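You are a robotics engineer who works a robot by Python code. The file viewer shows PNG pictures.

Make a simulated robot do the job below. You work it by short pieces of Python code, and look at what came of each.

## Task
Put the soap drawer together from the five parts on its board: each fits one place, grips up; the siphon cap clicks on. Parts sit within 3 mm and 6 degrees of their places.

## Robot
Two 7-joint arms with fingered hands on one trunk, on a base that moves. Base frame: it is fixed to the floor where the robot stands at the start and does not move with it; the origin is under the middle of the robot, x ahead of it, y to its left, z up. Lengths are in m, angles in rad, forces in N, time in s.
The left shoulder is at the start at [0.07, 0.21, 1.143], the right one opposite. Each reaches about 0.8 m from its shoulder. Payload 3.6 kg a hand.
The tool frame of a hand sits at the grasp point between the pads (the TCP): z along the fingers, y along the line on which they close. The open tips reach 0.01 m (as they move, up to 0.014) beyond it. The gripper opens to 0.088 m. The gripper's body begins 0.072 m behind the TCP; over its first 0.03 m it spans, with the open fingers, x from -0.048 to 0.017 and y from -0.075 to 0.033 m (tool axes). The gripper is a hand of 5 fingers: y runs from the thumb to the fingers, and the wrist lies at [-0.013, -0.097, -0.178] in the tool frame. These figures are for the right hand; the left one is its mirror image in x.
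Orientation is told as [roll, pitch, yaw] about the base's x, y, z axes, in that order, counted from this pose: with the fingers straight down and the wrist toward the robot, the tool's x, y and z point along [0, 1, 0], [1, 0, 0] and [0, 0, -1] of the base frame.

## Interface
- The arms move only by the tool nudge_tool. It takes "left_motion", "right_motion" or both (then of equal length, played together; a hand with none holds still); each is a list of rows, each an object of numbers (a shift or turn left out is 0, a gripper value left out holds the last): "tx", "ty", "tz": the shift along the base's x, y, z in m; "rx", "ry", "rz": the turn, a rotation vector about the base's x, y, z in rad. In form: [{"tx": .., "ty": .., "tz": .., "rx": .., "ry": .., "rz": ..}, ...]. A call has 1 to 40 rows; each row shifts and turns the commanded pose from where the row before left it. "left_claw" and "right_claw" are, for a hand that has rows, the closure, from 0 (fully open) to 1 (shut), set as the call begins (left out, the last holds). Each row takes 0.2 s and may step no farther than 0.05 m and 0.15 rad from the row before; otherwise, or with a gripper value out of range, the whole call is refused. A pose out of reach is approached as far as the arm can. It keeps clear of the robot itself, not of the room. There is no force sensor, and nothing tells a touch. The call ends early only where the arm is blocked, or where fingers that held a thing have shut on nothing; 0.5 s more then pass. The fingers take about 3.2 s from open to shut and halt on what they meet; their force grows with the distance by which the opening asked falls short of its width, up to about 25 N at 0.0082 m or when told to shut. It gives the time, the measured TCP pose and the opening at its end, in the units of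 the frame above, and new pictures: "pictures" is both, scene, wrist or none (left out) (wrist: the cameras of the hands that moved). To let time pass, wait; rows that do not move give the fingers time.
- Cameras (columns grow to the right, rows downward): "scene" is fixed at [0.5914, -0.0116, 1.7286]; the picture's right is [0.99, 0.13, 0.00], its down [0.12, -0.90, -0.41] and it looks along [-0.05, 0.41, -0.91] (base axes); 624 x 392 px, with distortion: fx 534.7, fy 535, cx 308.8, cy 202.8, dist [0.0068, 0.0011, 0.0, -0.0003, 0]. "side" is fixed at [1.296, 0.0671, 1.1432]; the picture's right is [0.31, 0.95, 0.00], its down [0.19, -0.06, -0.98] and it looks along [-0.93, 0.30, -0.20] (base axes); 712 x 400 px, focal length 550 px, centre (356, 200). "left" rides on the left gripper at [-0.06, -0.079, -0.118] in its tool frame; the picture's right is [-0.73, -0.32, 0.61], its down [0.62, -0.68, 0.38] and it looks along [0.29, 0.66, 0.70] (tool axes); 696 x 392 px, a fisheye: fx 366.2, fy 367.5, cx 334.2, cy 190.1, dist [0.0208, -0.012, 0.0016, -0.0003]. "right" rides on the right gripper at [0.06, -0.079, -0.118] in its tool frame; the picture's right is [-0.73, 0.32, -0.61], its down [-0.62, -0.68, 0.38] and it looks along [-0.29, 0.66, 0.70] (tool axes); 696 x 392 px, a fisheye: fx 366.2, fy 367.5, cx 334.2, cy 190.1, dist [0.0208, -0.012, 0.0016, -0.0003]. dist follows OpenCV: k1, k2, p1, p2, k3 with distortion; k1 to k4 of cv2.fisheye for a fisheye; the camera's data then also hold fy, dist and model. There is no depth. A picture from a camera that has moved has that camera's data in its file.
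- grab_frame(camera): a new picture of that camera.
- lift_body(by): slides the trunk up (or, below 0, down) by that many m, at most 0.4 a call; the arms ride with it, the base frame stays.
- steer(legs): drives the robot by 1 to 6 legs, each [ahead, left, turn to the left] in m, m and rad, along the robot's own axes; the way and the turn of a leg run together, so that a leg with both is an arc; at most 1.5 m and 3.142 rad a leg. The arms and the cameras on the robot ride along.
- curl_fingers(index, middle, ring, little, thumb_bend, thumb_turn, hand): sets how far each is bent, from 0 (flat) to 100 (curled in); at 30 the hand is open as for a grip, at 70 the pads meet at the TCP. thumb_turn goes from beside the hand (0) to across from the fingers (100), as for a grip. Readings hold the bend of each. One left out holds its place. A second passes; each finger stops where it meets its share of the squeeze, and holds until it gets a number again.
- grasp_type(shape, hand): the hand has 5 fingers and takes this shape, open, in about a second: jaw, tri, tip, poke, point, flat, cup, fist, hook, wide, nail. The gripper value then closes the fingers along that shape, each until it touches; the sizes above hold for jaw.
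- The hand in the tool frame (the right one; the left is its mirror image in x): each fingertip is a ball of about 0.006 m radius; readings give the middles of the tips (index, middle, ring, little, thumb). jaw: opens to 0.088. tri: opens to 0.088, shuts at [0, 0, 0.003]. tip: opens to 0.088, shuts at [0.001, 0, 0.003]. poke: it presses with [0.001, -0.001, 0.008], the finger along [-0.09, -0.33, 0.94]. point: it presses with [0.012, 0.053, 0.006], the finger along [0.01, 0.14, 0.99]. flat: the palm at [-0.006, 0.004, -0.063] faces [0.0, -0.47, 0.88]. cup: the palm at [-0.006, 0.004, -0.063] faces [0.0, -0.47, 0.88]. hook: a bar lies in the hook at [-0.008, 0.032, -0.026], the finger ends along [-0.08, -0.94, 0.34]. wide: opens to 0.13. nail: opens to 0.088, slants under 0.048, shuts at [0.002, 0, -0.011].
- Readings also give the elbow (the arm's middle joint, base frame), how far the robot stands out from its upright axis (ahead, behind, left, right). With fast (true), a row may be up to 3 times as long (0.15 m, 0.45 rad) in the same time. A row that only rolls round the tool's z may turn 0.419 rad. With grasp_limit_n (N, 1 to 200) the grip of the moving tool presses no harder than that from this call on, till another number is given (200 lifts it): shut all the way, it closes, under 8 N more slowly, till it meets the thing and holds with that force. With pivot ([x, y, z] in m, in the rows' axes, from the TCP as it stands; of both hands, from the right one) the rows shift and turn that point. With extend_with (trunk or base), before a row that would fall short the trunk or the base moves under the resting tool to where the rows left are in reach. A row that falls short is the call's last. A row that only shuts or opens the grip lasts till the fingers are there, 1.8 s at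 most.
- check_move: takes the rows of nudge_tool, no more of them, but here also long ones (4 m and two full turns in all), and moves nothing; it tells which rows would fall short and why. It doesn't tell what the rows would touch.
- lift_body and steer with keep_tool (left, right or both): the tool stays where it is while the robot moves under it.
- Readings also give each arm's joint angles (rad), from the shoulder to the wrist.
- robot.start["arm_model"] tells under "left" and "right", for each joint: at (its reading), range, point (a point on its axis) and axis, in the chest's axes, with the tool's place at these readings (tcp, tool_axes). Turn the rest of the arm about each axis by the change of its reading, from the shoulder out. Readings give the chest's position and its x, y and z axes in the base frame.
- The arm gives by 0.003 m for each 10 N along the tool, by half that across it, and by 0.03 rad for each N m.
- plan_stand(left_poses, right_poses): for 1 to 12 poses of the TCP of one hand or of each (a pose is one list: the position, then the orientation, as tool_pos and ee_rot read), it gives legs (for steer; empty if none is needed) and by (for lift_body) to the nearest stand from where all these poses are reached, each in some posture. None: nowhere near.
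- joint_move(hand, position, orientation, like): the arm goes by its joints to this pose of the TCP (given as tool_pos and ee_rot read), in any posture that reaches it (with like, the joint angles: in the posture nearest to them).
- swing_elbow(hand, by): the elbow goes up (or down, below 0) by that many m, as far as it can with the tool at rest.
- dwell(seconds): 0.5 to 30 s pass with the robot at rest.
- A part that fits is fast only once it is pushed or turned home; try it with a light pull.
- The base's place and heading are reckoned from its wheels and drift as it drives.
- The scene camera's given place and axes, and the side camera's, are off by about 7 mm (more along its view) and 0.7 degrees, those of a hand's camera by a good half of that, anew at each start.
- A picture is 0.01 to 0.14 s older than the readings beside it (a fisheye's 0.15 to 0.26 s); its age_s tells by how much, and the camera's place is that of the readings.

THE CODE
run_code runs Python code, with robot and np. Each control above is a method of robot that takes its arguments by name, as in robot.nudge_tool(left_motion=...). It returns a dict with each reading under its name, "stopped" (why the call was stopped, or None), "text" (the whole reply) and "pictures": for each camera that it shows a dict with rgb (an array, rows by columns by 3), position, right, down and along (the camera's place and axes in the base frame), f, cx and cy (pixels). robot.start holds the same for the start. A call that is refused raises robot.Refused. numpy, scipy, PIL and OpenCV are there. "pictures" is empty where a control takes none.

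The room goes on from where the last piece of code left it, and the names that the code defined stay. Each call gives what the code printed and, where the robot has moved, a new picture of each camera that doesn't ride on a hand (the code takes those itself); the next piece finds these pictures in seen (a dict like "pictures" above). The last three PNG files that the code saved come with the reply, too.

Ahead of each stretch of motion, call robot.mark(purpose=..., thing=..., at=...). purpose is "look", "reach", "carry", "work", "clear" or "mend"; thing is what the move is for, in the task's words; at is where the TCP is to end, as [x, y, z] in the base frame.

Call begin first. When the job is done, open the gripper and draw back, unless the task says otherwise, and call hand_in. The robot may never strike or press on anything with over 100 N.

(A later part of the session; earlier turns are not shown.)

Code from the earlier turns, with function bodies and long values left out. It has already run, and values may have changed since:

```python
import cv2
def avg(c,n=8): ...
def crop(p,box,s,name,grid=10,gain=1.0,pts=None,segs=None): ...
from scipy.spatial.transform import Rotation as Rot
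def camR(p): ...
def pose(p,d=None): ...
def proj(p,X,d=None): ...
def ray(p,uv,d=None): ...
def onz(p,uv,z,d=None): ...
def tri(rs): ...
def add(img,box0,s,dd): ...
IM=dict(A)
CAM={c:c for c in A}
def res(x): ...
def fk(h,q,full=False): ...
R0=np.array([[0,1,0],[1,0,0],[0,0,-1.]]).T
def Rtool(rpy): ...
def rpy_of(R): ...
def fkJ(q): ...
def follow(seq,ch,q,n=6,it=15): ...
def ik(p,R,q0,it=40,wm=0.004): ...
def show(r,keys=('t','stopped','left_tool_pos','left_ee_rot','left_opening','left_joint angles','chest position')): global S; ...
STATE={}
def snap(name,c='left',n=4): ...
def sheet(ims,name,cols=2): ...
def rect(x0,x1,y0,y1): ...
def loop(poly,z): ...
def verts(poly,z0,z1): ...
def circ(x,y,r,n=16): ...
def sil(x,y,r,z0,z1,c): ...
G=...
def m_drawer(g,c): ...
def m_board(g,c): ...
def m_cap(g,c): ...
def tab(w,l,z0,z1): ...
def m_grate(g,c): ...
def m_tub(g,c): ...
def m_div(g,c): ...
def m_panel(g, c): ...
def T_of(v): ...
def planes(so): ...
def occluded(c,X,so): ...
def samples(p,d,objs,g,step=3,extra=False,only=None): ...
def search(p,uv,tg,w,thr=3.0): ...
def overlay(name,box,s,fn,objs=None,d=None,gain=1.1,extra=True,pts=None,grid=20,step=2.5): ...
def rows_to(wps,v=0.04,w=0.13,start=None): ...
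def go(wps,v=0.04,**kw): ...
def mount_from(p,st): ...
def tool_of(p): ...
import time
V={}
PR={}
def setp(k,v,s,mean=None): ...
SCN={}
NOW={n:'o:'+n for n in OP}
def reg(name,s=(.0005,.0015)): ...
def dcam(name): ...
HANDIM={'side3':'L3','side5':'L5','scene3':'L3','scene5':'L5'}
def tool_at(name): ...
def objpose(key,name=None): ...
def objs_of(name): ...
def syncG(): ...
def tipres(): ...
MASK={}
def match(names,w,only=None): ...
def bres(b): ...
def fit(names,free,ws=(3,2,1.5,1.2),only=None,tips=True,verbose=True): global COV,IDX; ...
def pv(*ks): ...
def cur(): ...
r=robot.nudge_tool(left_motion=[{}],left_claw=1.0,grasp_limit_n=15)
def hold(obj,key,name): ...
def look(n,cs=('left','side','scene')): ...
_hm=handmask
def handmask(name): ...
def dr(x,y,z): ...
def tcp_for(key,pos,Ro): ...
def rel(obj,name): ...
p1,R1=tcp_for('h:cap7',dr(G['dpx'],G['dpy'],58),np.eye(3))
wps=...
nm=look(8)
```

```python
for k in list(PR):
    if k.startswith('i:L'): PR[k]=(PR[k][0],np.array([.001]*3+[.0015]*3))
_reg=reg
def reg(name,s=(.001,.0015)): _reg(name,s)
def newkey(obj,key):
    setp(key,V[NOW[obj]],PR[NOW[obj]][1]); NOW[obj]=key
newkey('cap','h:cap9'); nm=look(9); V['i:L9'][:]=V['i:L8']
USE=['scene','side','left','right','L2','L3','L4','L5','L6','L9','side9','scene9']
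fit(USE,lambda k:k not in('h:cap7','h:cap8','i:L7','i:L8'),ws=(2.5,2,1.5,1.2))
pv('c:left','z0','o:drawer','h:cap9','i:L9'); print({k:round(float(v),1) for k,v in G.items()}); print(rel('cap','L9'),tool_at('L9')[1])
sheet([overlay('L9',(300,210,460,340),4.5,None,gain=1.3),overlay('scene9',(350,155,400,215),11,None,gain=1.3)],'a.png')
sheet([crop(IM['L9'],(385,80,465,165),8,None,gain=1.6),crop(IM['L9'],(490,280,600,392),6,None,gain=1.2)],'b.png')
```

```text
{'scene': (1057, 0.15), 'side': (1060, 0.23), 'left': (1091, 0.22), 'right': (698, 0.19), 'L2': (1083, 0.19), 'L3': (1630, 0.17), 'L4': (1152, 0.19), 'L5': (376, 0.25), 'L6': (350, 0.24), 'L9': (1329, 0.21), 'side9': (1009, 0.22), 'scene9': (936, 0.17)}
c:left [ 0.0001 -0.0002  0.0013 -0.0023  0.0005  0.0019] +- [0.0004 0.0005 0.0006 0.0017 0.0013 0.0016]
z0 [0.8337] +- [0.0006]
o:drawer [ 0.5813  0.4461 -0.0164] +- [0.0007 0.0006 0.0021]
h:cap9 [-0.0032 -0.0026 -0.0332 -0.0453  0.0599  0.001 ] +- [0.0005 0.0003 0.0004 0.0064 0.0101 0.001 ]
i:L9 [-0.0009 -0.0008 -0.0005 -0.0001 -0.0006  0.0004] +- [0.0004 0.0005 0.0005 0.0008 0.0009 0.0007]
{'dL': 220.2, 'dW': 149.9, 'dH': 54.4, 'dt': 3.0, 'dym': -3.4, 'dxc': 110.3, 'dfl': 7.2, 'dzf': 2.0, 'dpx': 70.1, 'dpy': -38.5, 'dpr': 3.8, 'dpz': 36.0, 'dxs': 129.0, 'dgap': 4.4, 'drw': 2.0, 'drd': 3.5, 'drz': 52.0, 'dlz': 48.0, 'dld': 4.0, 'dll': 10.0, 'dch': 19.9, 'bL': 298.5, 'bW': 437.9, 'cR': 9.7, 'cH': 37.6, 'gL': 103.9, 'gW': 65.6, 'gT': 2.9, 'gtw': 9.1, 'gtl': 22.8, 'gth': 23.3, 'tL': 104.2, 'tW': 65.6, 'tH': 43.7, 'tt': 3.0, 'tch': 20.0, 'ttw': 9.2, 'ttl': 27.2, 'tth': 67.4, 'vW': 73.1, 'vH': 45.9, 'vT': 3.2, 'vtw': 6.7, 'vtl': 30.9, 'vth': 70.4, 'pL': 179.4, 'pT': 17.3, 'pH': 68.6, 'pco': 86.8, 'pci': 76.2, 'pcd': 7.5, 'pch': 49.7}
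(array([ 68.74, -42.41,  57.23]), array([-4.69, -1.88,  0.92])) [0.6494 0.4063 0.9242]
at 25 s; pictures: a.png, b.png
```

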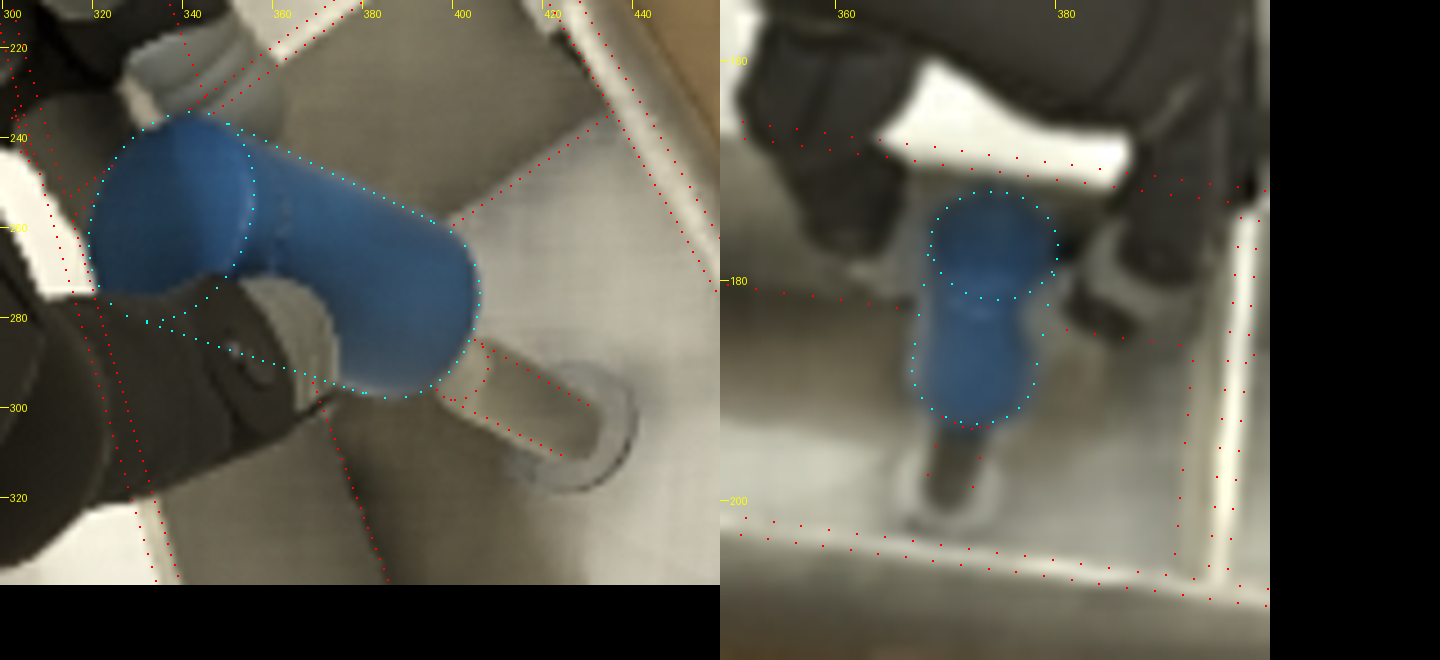

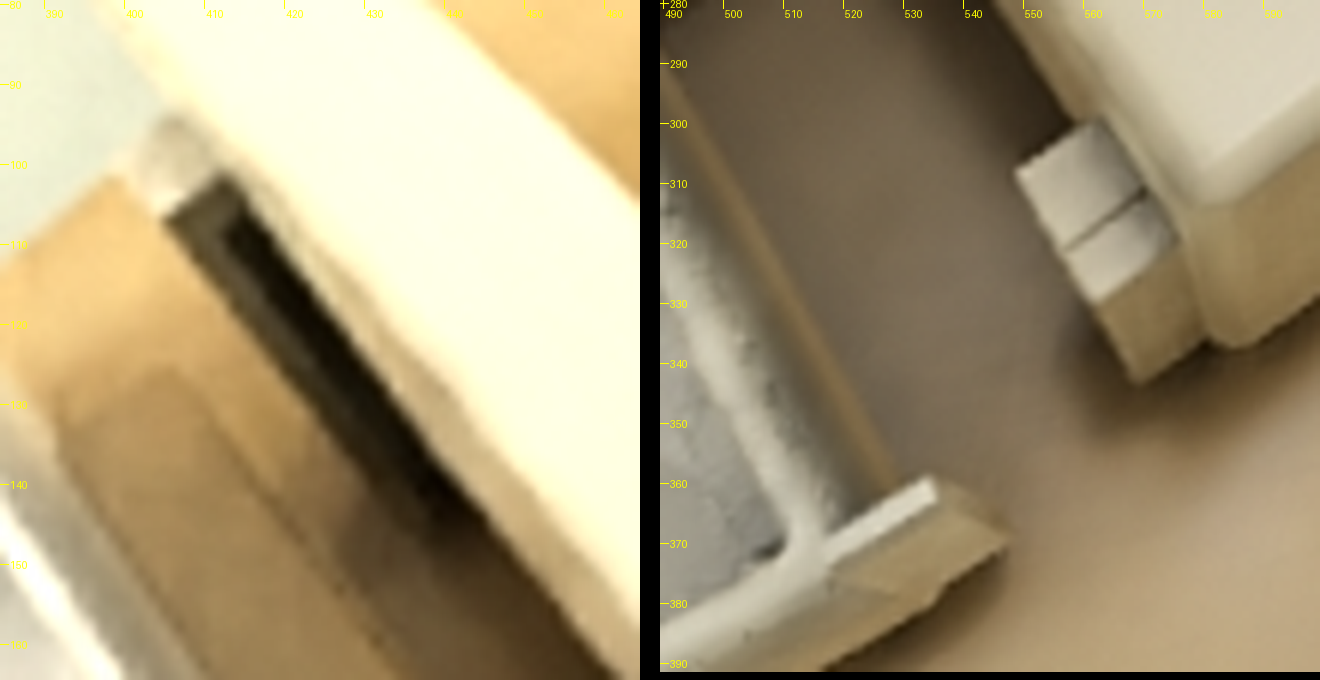

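```python
def gofrom(name,wps,v=0.01,**kw):
    Rt,pt=tool_at(name)
    r=robot.nudge_tool(left_motion=rows_to(wps,v,start=(pt,Rt)),**kw); show(r); return r
def track(n,obj,cs=('left','side','scene'),ws=(4,3,2,1.5,1.2),wait=0.4):
    time.sleep(wait); key='%s:%s%d'%(NOW[obj][0],obj,n); newkey(obj,key); nm=look(n,cs)
    fit(nm,lambda k:k in(key,'i:L%d'%n),ws=ws,tips=False); pv(key,'i:L%d'%n)
    print('tcp',tool_at(nm[0])[1],'rel',rel(obj,nm[0])); return nm
p1,R1=tcp_for('h:cap9',dr(G['dpx'],G['dpy'],40),np.eye(3)); print(p1,rpy_of(R1))
gofrom('L9',[(p1,R1,0.007)])
track(10,'cap')
sheet([overlay('L10',(300,210,460,340),4.5,None,gain=1.3),overlay('scene10',(350,155,400,215),11,None,gain=1.3)],'a.png')
```

```text
[0.6519 0.4076 0.9072] [ 0.0455 -0.0598 -0.0037]
{'t': 25.7, 'stopped': None, 'left_tool_pos': [0.6518, 0.4081, 0.9067], 'left_ee_rot': [0.043, -0.058, 0.001], 'left_opening': 0.0109, 'left_joint angles': [0.421, 0.937, -1.114, 1.801, 0.101, -0.874, 1.215], 'chest position': [0.1881, 0.1553, 1.3775]}
{'L10': (1255, 0.28), 'side10': (991, 0.23), 'scene10': (917, 0.17)}
h:cap10 [-0.0036 -0.0032 -0.034  -0.0886  0.0782  0.001 ] +- [0.0002 0.0001 0.0003 0.0068 0.0114 0.001 ]
i:L10 [-0.0005 -0.0003 -0.0013  0.0019  0.0015 -0.0016] +- [0.0001 0.0001 0.0001 0.0005 0.0005 0.0004]
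tcp [0.6524 0.4073 0.9085] rel (array([ 70.27, -39.45,  40.53]), array([-2.79,  0.95,  1.23]))
at 26 s; pictures: scene, side, a.png
```

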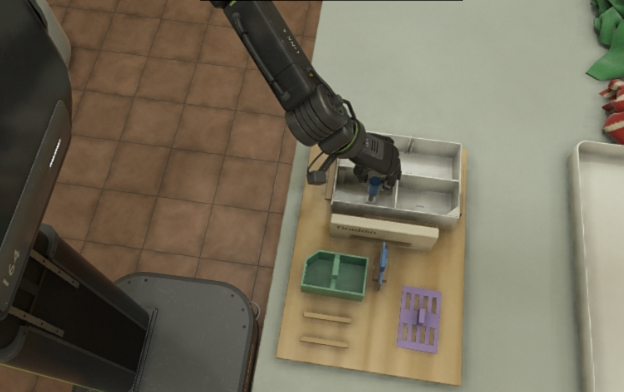

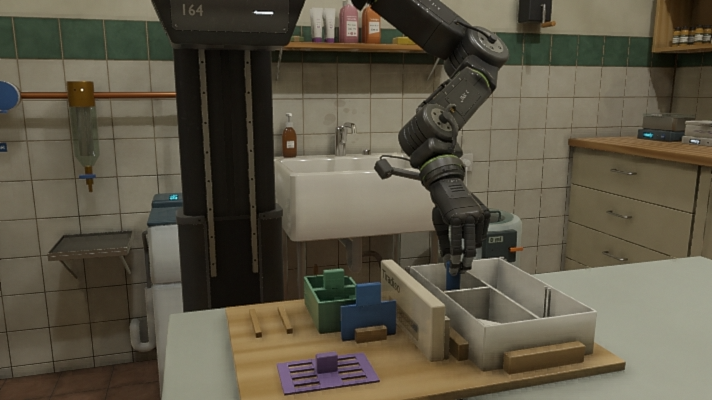

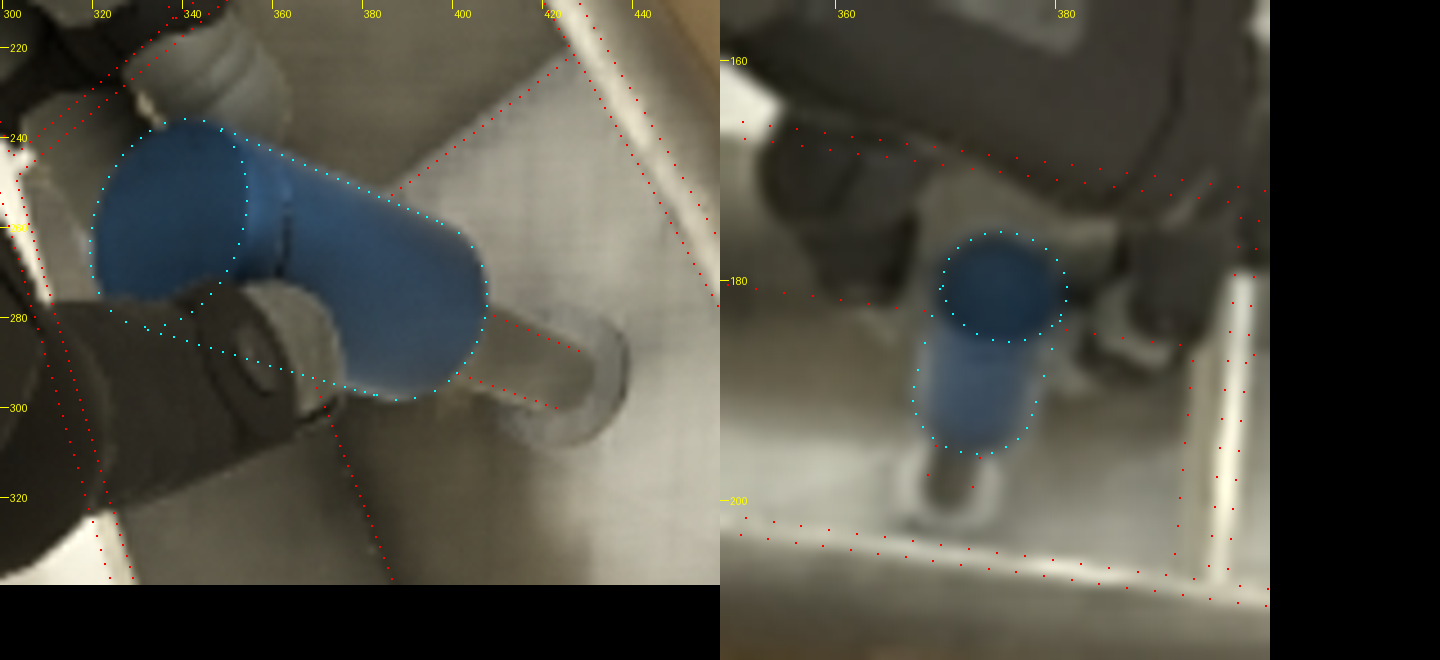

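```python
p1,R1=tcp_for('h:cap10',dr(G['dpx'],G['dpy'],37),np.eye(3)); print(p1,rpy_of(R1))
gofrom('L10',[(p1,R1,0.004),(p1-[0,0,0.034],R1,0.006)]); print(S['left_fingertips'])
track(11,'cap')
sheet([overlay('L11',(300,210,460,340),4.5,None,gain=1.5),overlay('scene11',(350,155,400,215),11,None,gain=1.5)],'a.png')
crop(IM['L11'],(200,100,560,392),3.5,'b.png',gain=1.4,grid=20)
```

```text
[0.6517 0.4066 0.905 ] [ 0.089  -0.0778 -0.008 ]
{'t': 27.7, 'stopped': None, 'left_tool_pos': [0.6523, 0.4067, 0.8717], 'left_ee_rot': [0.093, -0.076, -0.006], 'left_opening': 0.0113, 'left_joint angles': [0.382, 0.855, -1.121, 1.682, -0.019, -0.845, 1.234], 'chest position': [0.1875, 0.1553, 1.3784]}
[[-0.0081, 0.0105, 0.0032], [0.0062, 0.0085, 0.0034], [0.0212, -0.0041, -0.0552], [0.0305, -0.0047, -0.0591], [-0.0014, -0.0148, 0.0021]]
{'L11': (820, 0.36), 'side11': (936, 0.23), 'scene11': (920, 0.17)}
h:cap11 [-0.0042 -0.0041 -0.0322 -0.086   0.0246  0.001 ] +- [0.0004 0.0003 0.0009 0.0074 0.0133 0.001 ]
i:L11 [ 0.0002  0.0005 -0.0016 -0.0002 -0.0031  0.0041] +- [0.0001 0.0001 0.0001 0.0005 0.0005 0.0005]
tcp [0.6531 0.4068 0.8734] rel (array([ 70.78, -39.07,   6.98]), array([ 0.62, -3.09,  0.57]))
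at 28 s; pictures: scene, side, a.png, b.png
```

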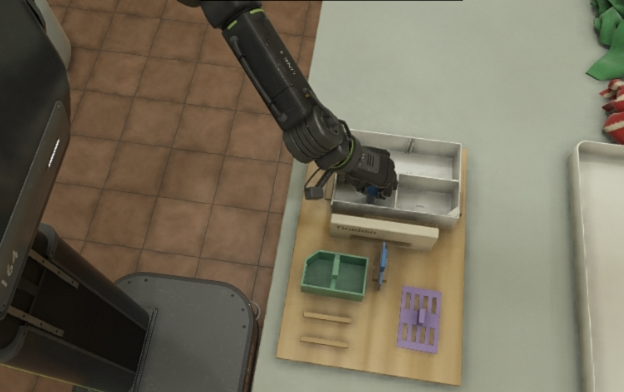

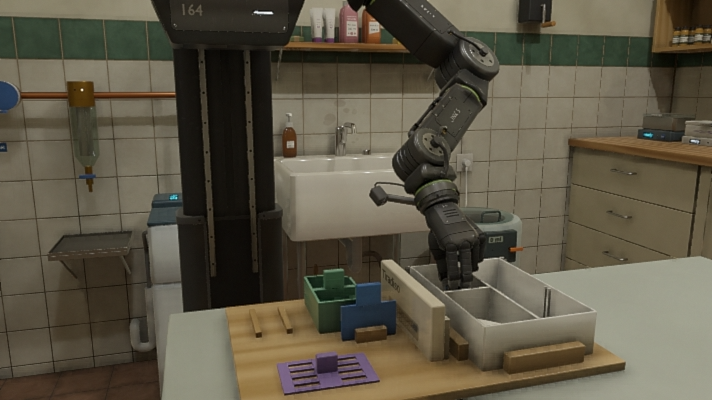

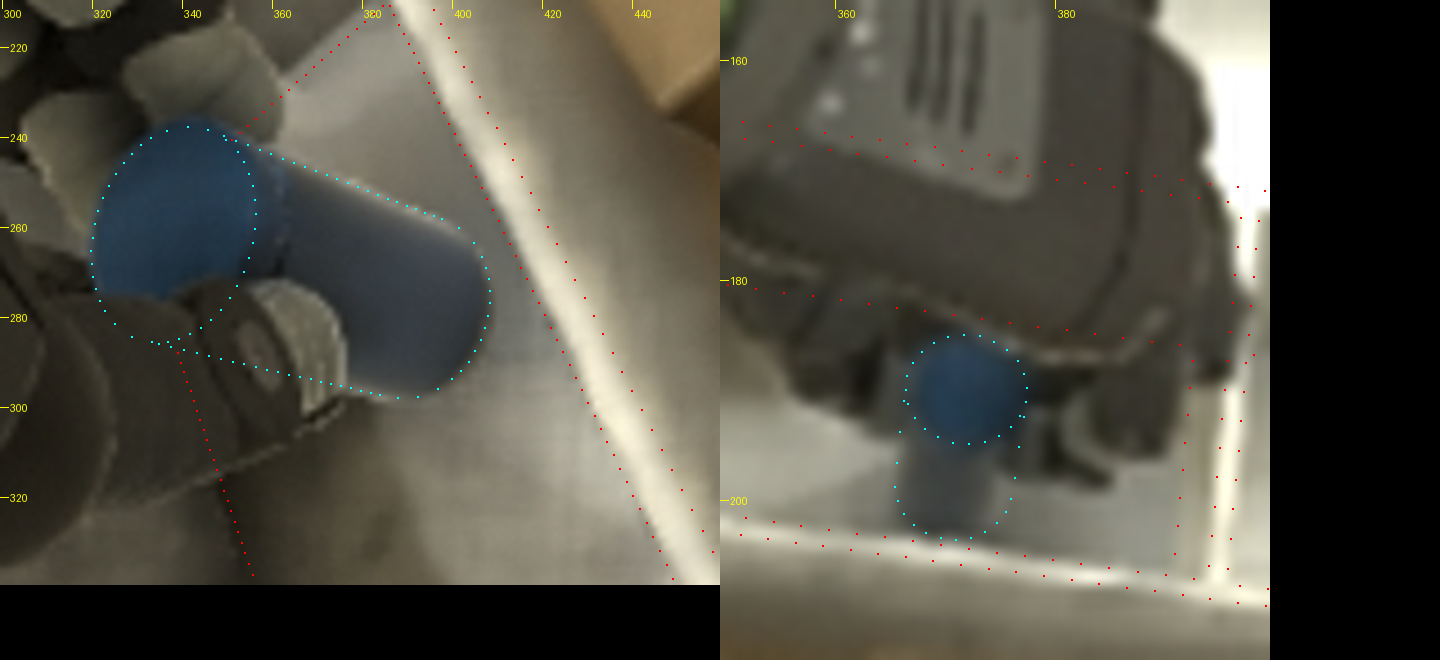

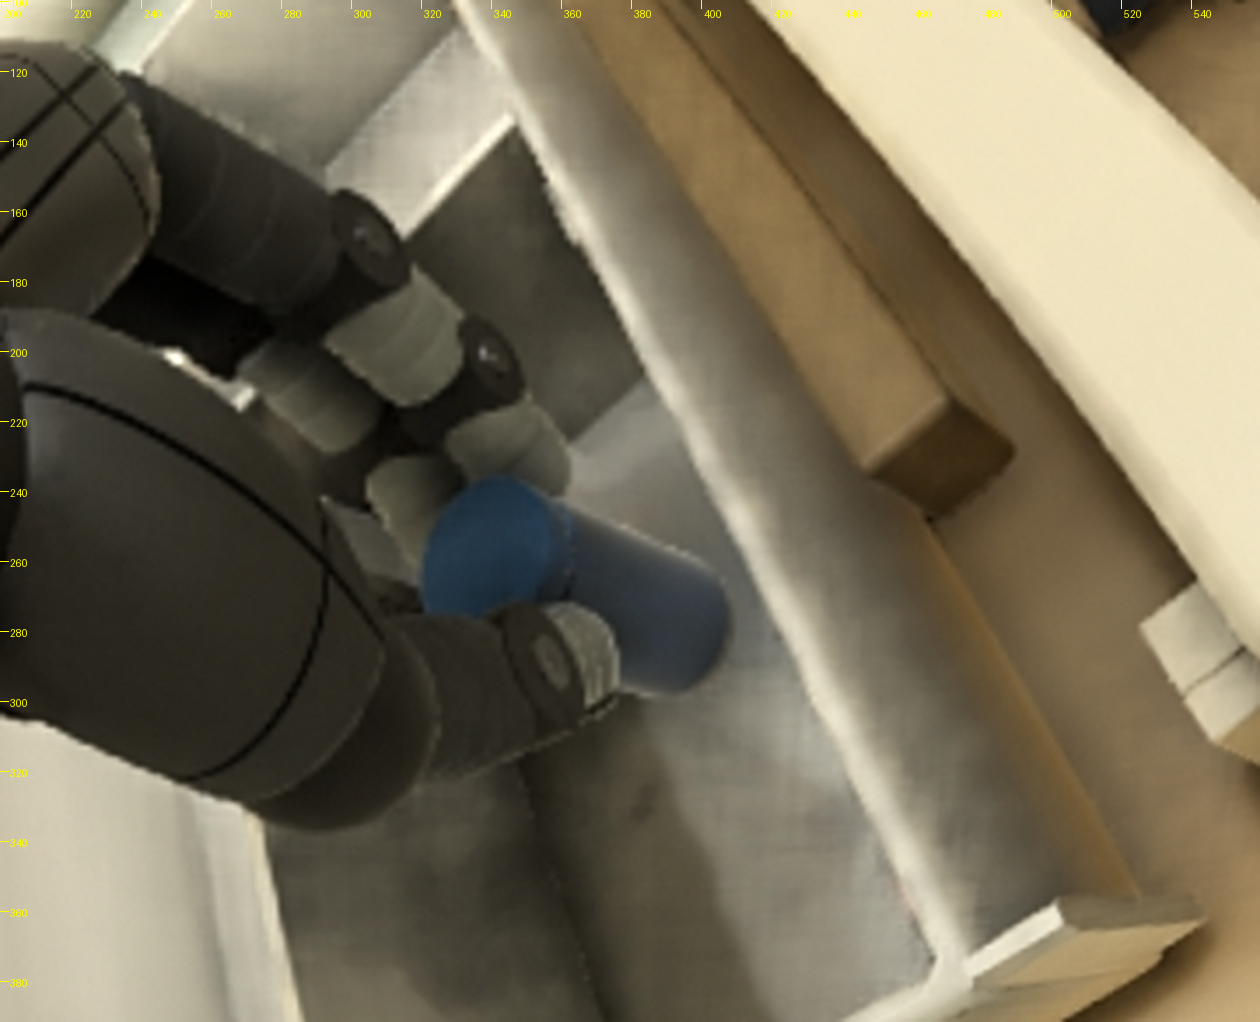

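```python
robot.mark(purpose='work',thing='siphon cap',at=[0.6527,0.4068,0.866])
r=robot.nudge_tool(left_motion=[dict(tz=-0.002,tx=-0.0001)]*4+[{}],left_claw=1.0,grasp_limit_n=22); show(r); print(S['left_fingertips'])
track(12,'cap')
sheet([overlay('L12',(300,210,460,340),4.5,None,gain=1.5),overlay('scene12',(350,155,400,215),11,None,gain=1.5)],'a.png')
overlay('L12',(200,60,696,392),2.8,'b.png',gain=1.2)
```

```text
{'t': 29.1, 'stopped': None, 'left_tool_pos': [0.6533, 0.4083, 0.8694], 'left_ee_rot': [0.097, -0.084, -0.005], 'left_opening': 0.0104, 'left_joint angles': [0.379, 0.846, -1.117, 1.667, -0.033, -0.836, 1.239], 'chest position': [0.1866, 0.1546, 1.3782]}
[[-0.0062, 0.0096, 0.003], [0.0043, 0.0091, 0.0027], [0.0215, -0.0028, -0.0554], [0.0305, -0.0047, -0.0591], [-0.0014, -0.0148, 0.0021]]
{'L12': (948, 0.38), 'side12': (933, 0.24), 'scene12': (919, 0.17)}
h:cap12 [-0.0041 -0.0036 -0.0327 -0.0518  0.0165  0.001 ] +- [0.0003 0.0002 0.0008 0.0061 0.0095 0.001 ]
i:L12 [-0.      0.0005 -0.0011  0.0014 -0.0001  0.0015] +- [0.0001 0.0001 0.     0.0005 0.0005 0.0004]
tcp [0.6532 0.4078 0.8709] rel (array([ 71.18, -37.48,   3.99]), array([ 2.56, -3.86,  0.59]))
at 29 s; pictures: scene, side, a.png, b.png
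```

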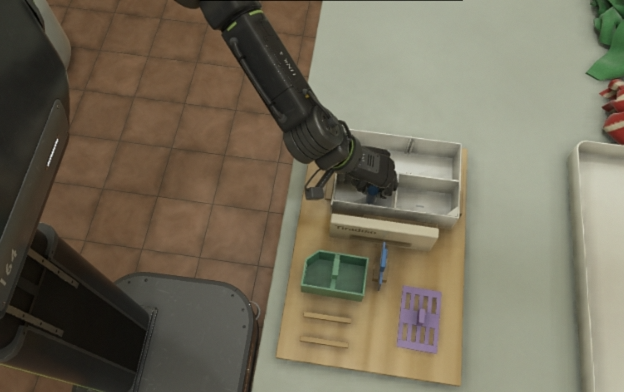

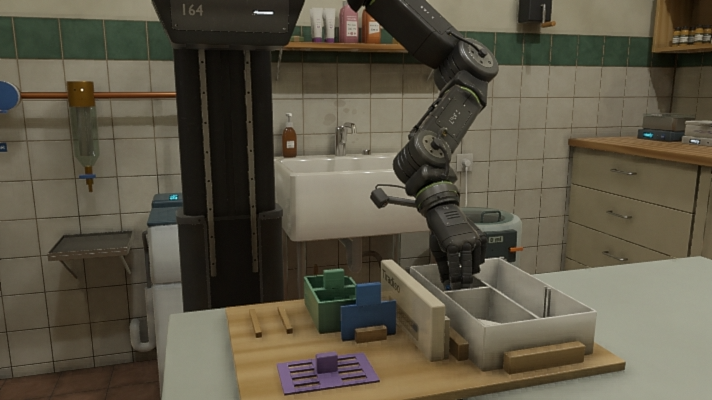

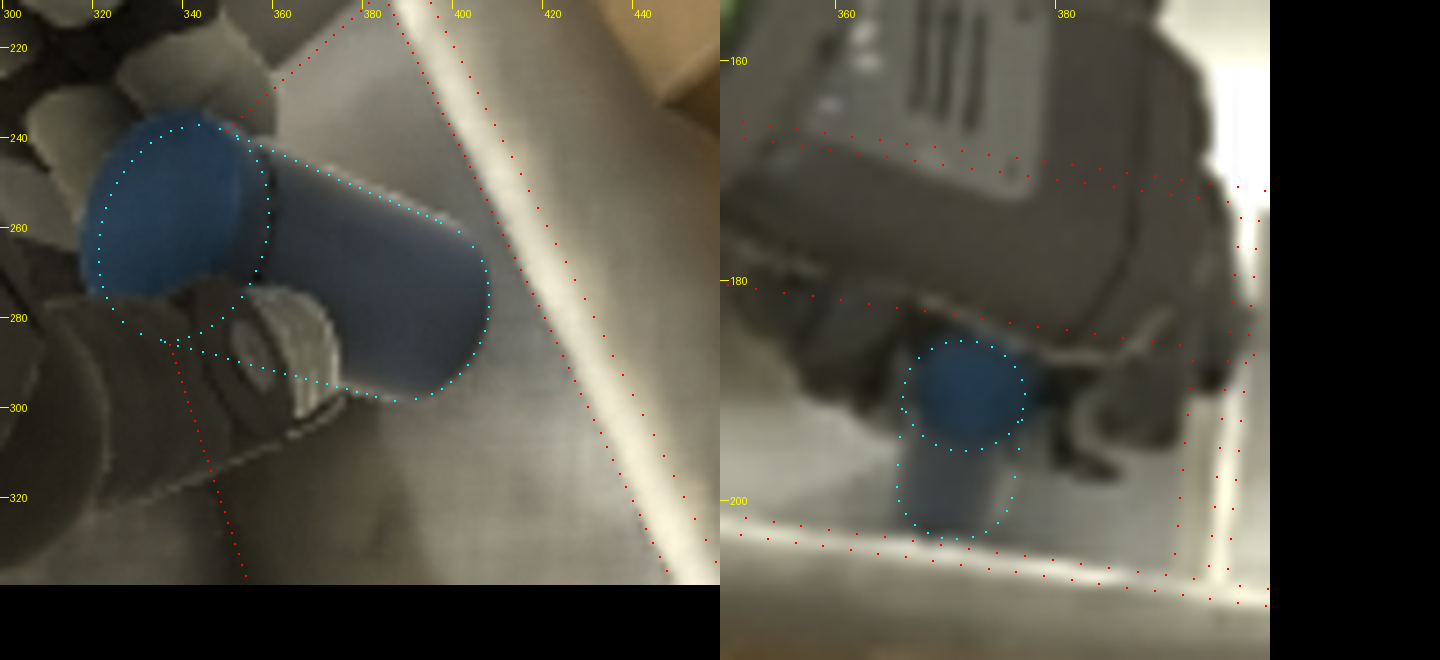

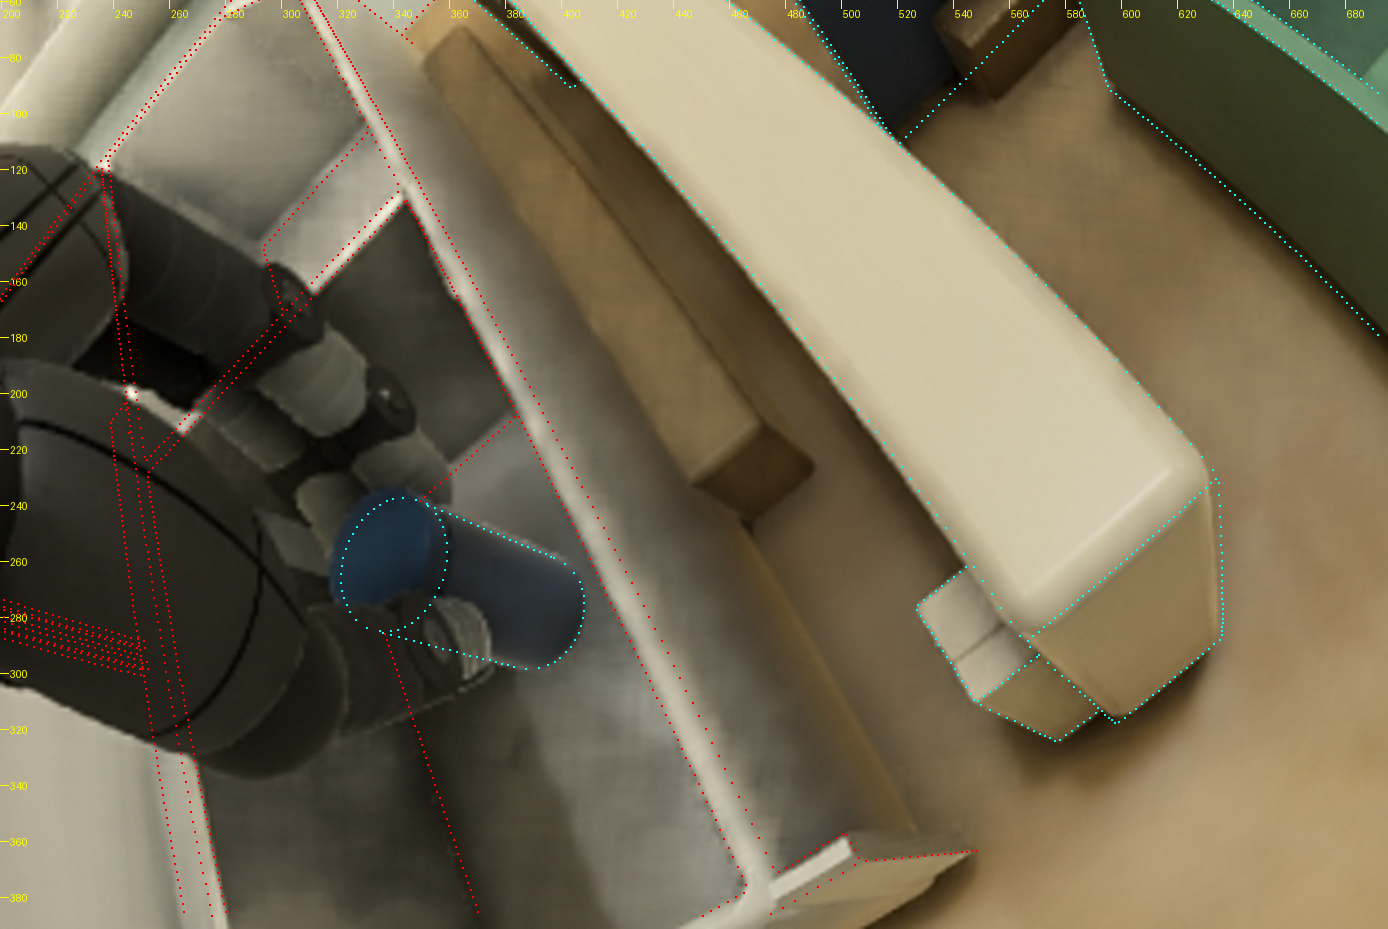

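```python
def chroma(name):
    p=dict(IM[name]); p.pop('spl',None); a=np.asarray(p['rgb'],float); c=(a[...,2]-a[...,0])*2; p['rgb']=np.dstack([c,c,a.mean(2)*0.8]); return p
def capfit(n,z0s=(3,5,7)):
    nm=['L%d'%n,'scene%d'%n]; key='w:capm%d'%n; old={k:IM[k] for k in nm}
    for k in nm: IM[k]=chroma(k); SCN[k]['cap']=key
    for z in z0s:
        setp(key,np.r_[dr(G['dpx'],G['dpy'],z),0,0,0],np.array([.002,.002,.005,.06,.06,1e-3]))
        fit(nm,lambda k:k==key,ws=(5,4,3,2,2),only=['cap'],tips=False,verbose=False); print(n,z,rel('cap',nm[0]))
    IM.update(old)
capfit(11); capfit(12)
ims=[overlay('L11',(300,210,460,340),4.5,None,gain=1.7),overlay('L12',(300,210,460,340),4.5,None,gain=1.7)]
sheet(ims,'a.png')
ims=[]
for n in ('L3','L9','L10','left'):
    c=proj(IM[n],dr(G['dpx'],G['dpy'],4),dcam(n))[0].astype(int)
    pts=proj(IM[n],[dr(x,y,4) for x,y in circ(G['dpx'],G['dpy'],9,24)],dcam(n))
    ims.append(crop(IM[n],(c[0]-25,c[1]-25,c[0]+25,c[1]+25),11,None,pts=pts,gain=1.4))
sheet(ims,'b.png')
```

```text
11 3 (array([ 70.41, -38.46,   7.51]), array([ 2.06, -2.9 ,  0.94]))
11 5 (array([ 70.38, -38.48,   7.57]), array([ 2.08, -2.91,  0.94]))
11 7 (array([ 70.35, -38.5 ,   7.64]), array([ 2.1 , -2.93,  0.94]))
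12 3 (array([ 70.9 , -37.72,   4.67]), array([ 2.43, -4.25,  0.94]))
12 5 (array([ 70.59, -38.01,   4.58]), array([-0.45, -0.04,  0.94]))
12 7 (array([ 70.56, -38.03,   4.64]), array([-0.44, -0.07,  0.94]))
at 29 s; pictures: a.png, b.png
```

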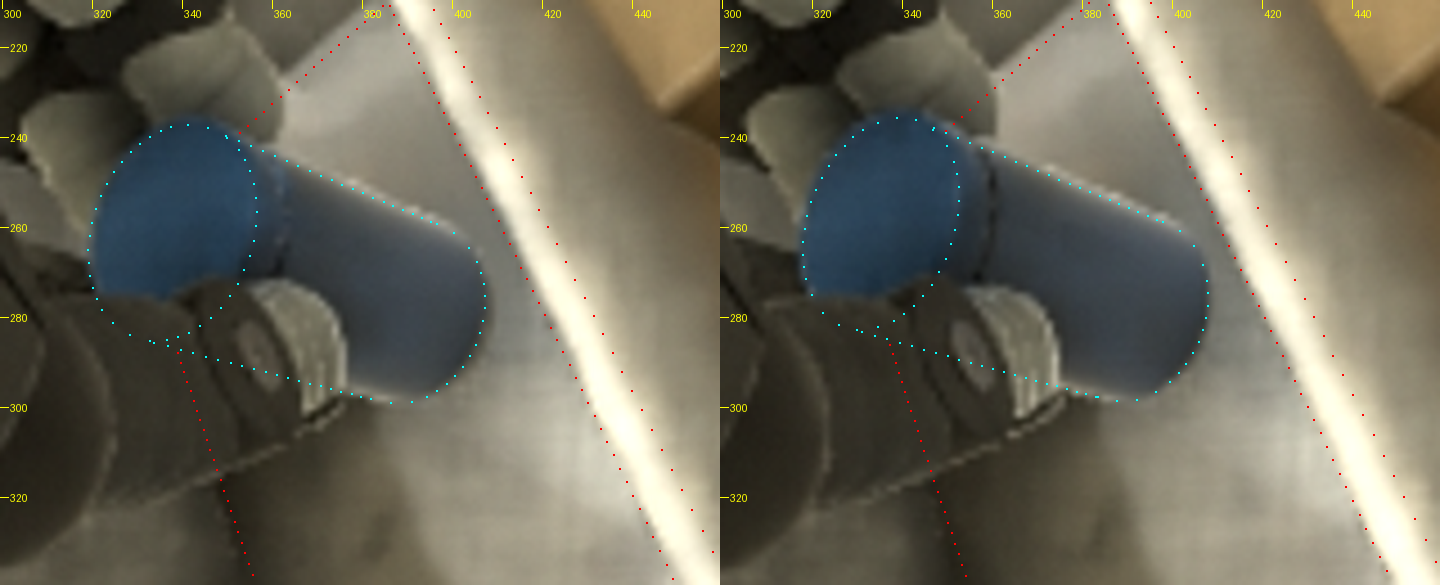

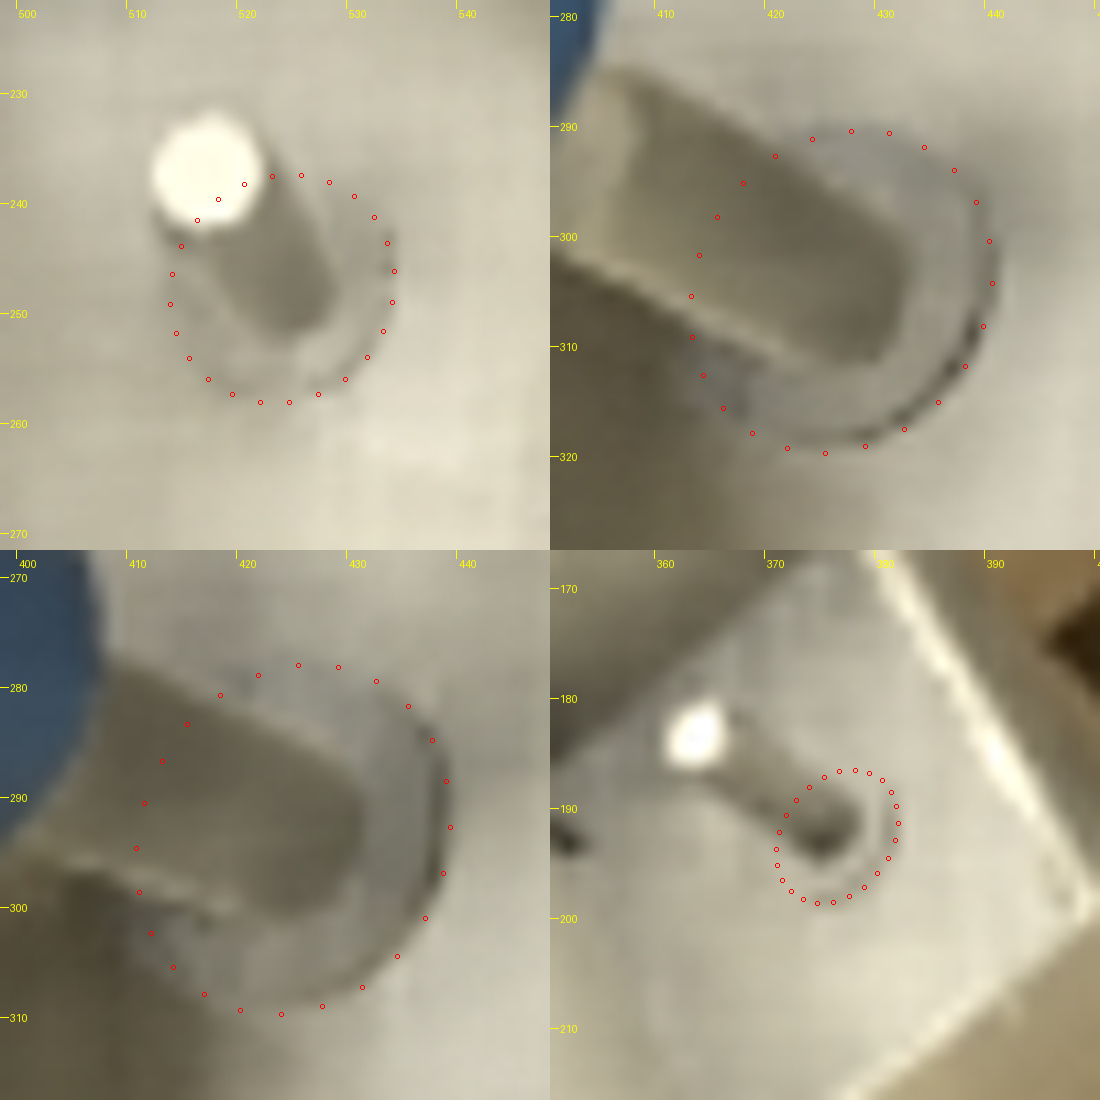

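```python
robot.mark(purpose='work',thing='siphon cap (light pull)',at=[0.6527,0.4068,0.875])
r=robot.nudge_tool(left_motion=[dict(tz=0.002)]*5,left_claw=1.0,grasp_limit_n=2.5); show(r); print(S['left_fingertips'])
NOW['cap']='w:capm12'
time.sleep(0.3); nm=look(13); fit(['L13'],lambda k:k=='i:L13',ws=(4,3,2,1.5),tips=False); print(tool_at('L13')[1]); capfit(13,(4,6,8))
sheet([overlay('L12',(300,210,460,340),4.5,None,gain=1.7),overlay('L13',(300,210,460,340),4.5,None,gain=1.7)],'a.png')
```

```text
{'t': 30.7, 'stopped': None, 'left_tool_pos': [0.6528, 0.4054, 0.8696], 'left_ee_rot': [0.093, -0.073, -0.007], 'left_opening': 0.0136, 'left_joint angles': [0.375, 0.855, -1.117, 1.686, -0.021, -0.846, 1.232], 'chest position': [0.1885, 0.1546, 1.3778]}
[[-0.0083, 0.0109, 0.0024], [0.0074, 0.0098, 0.0029], [0.0209, -0.0052, -0.0514], [0.0314, -0.006, -0.0567], [0.0, -0.0155, 0.0024]]
{'L13': (1016, 0.46)}
[0.6518 0.407  0.8715]
13 4 (array([ 69.87, -38.45,   5.3 ]), array([-0.36, -0.37,  0.94]))
13 6 (array([ 69.86, -38.47,   5.33]), array([-0.35, -0.38,  0.94]))
13 8 (array([ 69.84, -39.34,   6.13]), array([-1.03, -1.51,  0.94]))
at 31 s; pictures: scene, side, a.png
```

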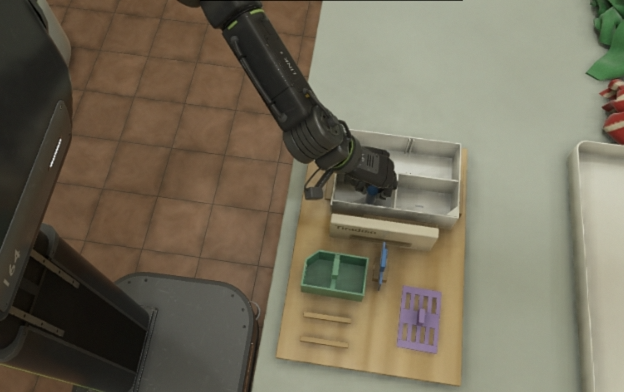

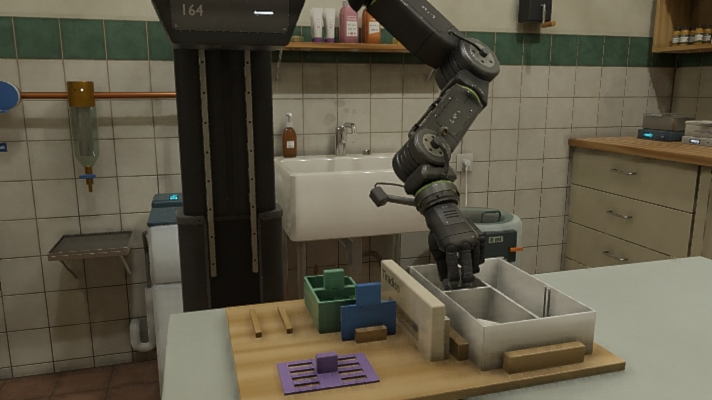

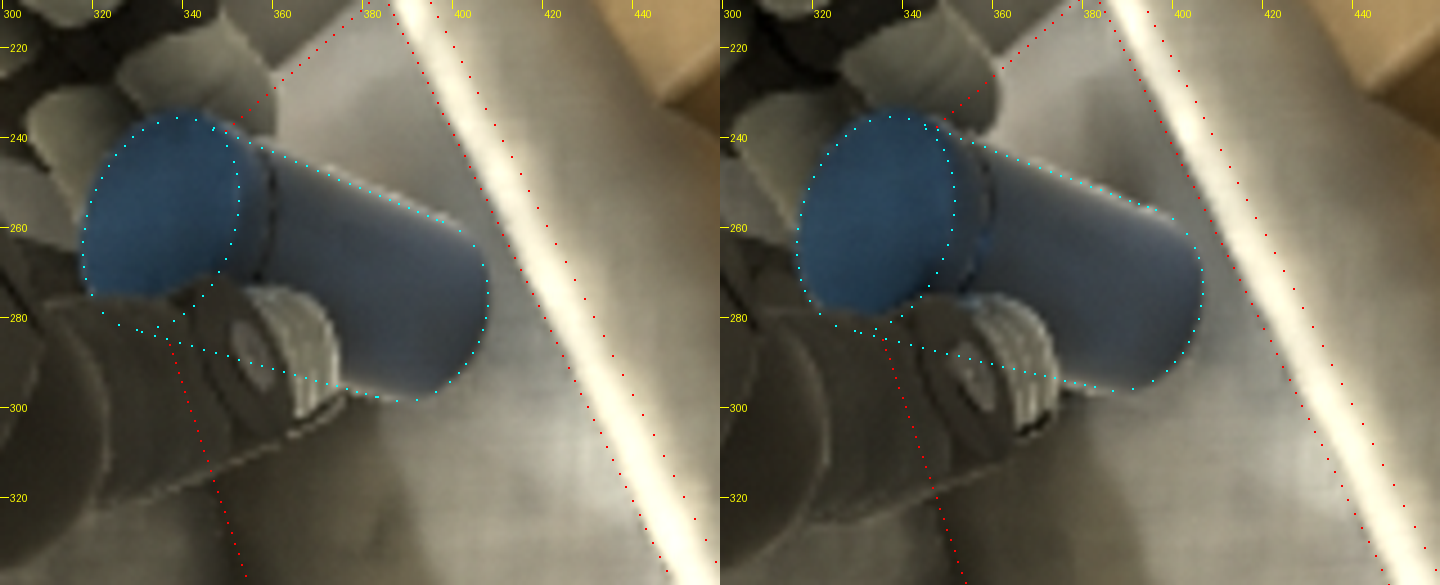

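```python
r=robot.nudge_tool(left_motion=[dict(tz=0.002)]*2,left_claw=1.0,grasp_limit_n=1.5); show(r); print(S['left_fingertips'])
time.sleep(0.3); nm=look(14); fit(['L14'],lambda k:k=='i:L14',ws=(4,3,2,1.5),tips=False); print(tool_at('L14')[1]); capfit(14,(4,6,8))
sheet([crop(IM['L13'],(300,210,460,340),4.5,None,gain=1.7),overlay('L14',(300,210,460,340),4.5,None,gain=1.7)],'a.png')
```

```text
{'t': 31.7, 'stopped': None, 'left_tool_pos': [0.6516, 0.4068, 0.8734], 'left_ee_rot': [0.093, -0.075, -0.007], 'left_opening': 0.0136, 'left_joint angles': [0.375, 0.862, -1.114, 1.698, -0.017, -0.852, 1.23], 'chest position': [0.1886, 0.1548, 1.3779]}
[[-0.0069, 0.0123, 0.0035], [0.0074, 0.0098, 0.0028], [0.021, -0.0063, -0.049], [0.0307, -0.0072, -0.0548], [0.0, -0.0155, 0.0024]]
{'L14': (711, 0.53)}
[0.6523 0.4072 0.8742]
14 4 (array([ 70.54, -38.36,   6.57]), array([ 1.73, -4.36,  0.94]))
14 6 (array([ 69.93, -38.55,   6.67]), array([-0.84,  0.64,  0.94]))
14 8 (array([ 69.92, -38.56,   6.69]), array([-0.83,  0.63,  0.94]))
at 32 s; pictures: scene, side, a.png
```

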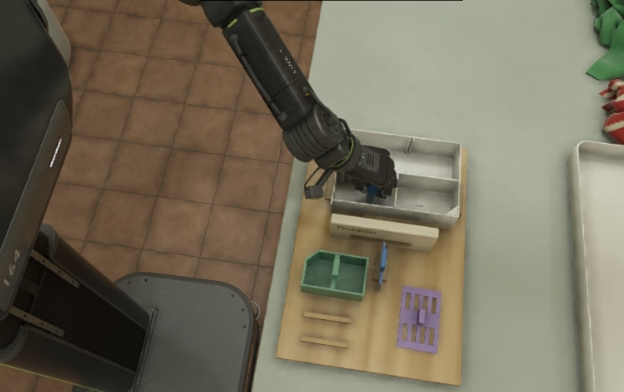

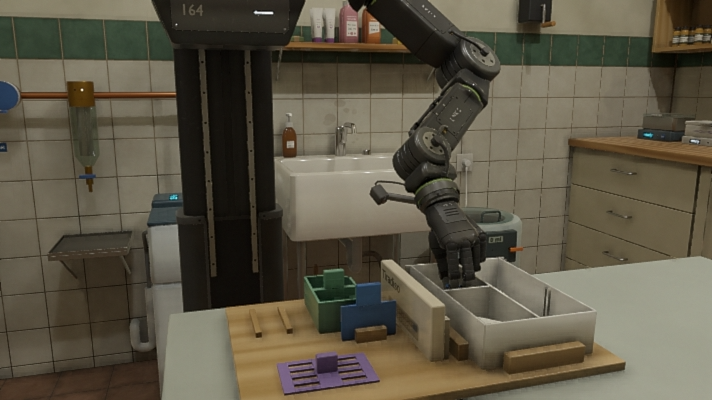

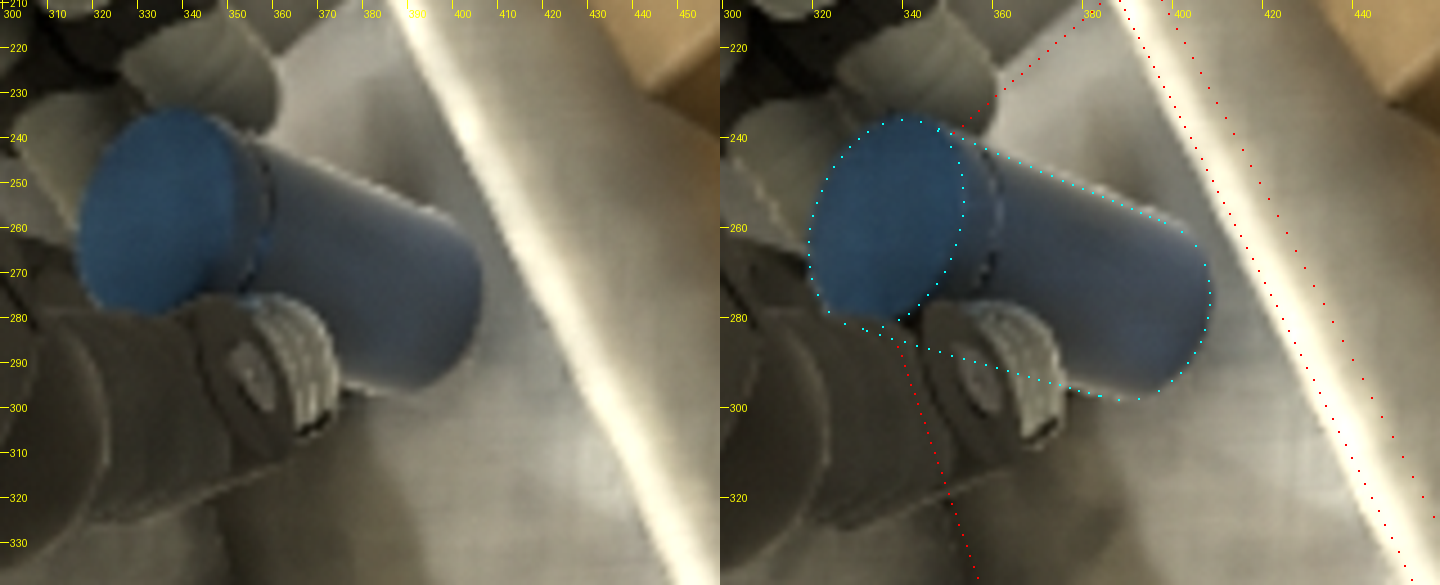

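```python
def drawerfit(n,key,ims):
    R,t=objpose(NOW['drawer']); setp(key,np.r_[t,Rot.from_matrix(R).as_euler('xyz')],np.array([.003]*3+[.03]*3))
    for k in ims: SCN[k]['drawer']=key
    fit(ims,lambda k:k in(key,'i:L%d'%n),ws=(3,2,1.5,1.2),tips=False); print('drawer shift',V[key]-PR[key][0])
drawerfit(14,'w:dr14',['L14','side14','scene14']); capfit(14,(4,6))
sheet([crop(IM['side'],(390,245,610,385),3.2,None,gain=1.4),crop(IM['side14'],(390,245,610,385),3.2,None,gain=1.4)],'a.png')
```

```text
{'L14': (952, 0.4), 'side14': (924, 0.23), 'scene14': (919, 0.17)}
drawer shift [-0.001  -0.0003  0.0011 -0.0096  0.0001  0.0011]
14 4 (array([ 71.4 , -38.1 ,   4.75]), array([ 1.81, -5.04,  0.83]))
14 6 (array([ 70.97, -38.43,   4.81]), array([-1.13, -0.52,  0.87]))
at 32 s; pictures: a.png
```

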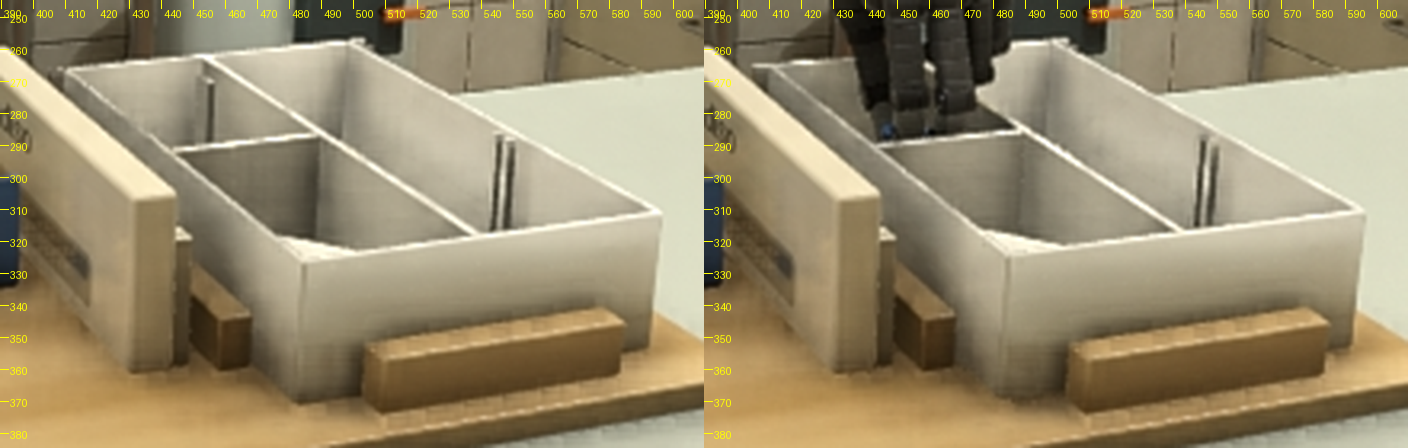

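```python
robot.mark(purpose='clear',thing='siphon cap',at=[0.651,0.405,0.93])
r=robot.nudge_tool(left_motion=[dict(tz=-0.003),dict(tz=-0.002,tx=-0.0005),dict(tx=-0.0008)],left_claw=0.74,grasp_limit_n=10); show(r); print(S['left_fingertips'])
```

```text
{'t': 32.9, 'stopped': None, 'left_tool_pos': [0.6498, 0.4056, 0.8694], 'left_ee_rot': [0.093, -0.075, -0.007], 'left_opening': 0.0225, 'left_joint angles': [0.368, 0.853, -1.114, 1.686, -0.028, -0.846, 1.236], 'chest position': [0.1877, 0.1558, 1.378]}
[[-0.0076, 0.0181, 0.0044], [0.0065, 0.0162, 0.0042], [0.021, -0.0063, -0.049], [0.0306, -0.0067, -0.0546], [0.0005, -0.0183, 0.0024]]
at 33 s; pictures: scene, side
```

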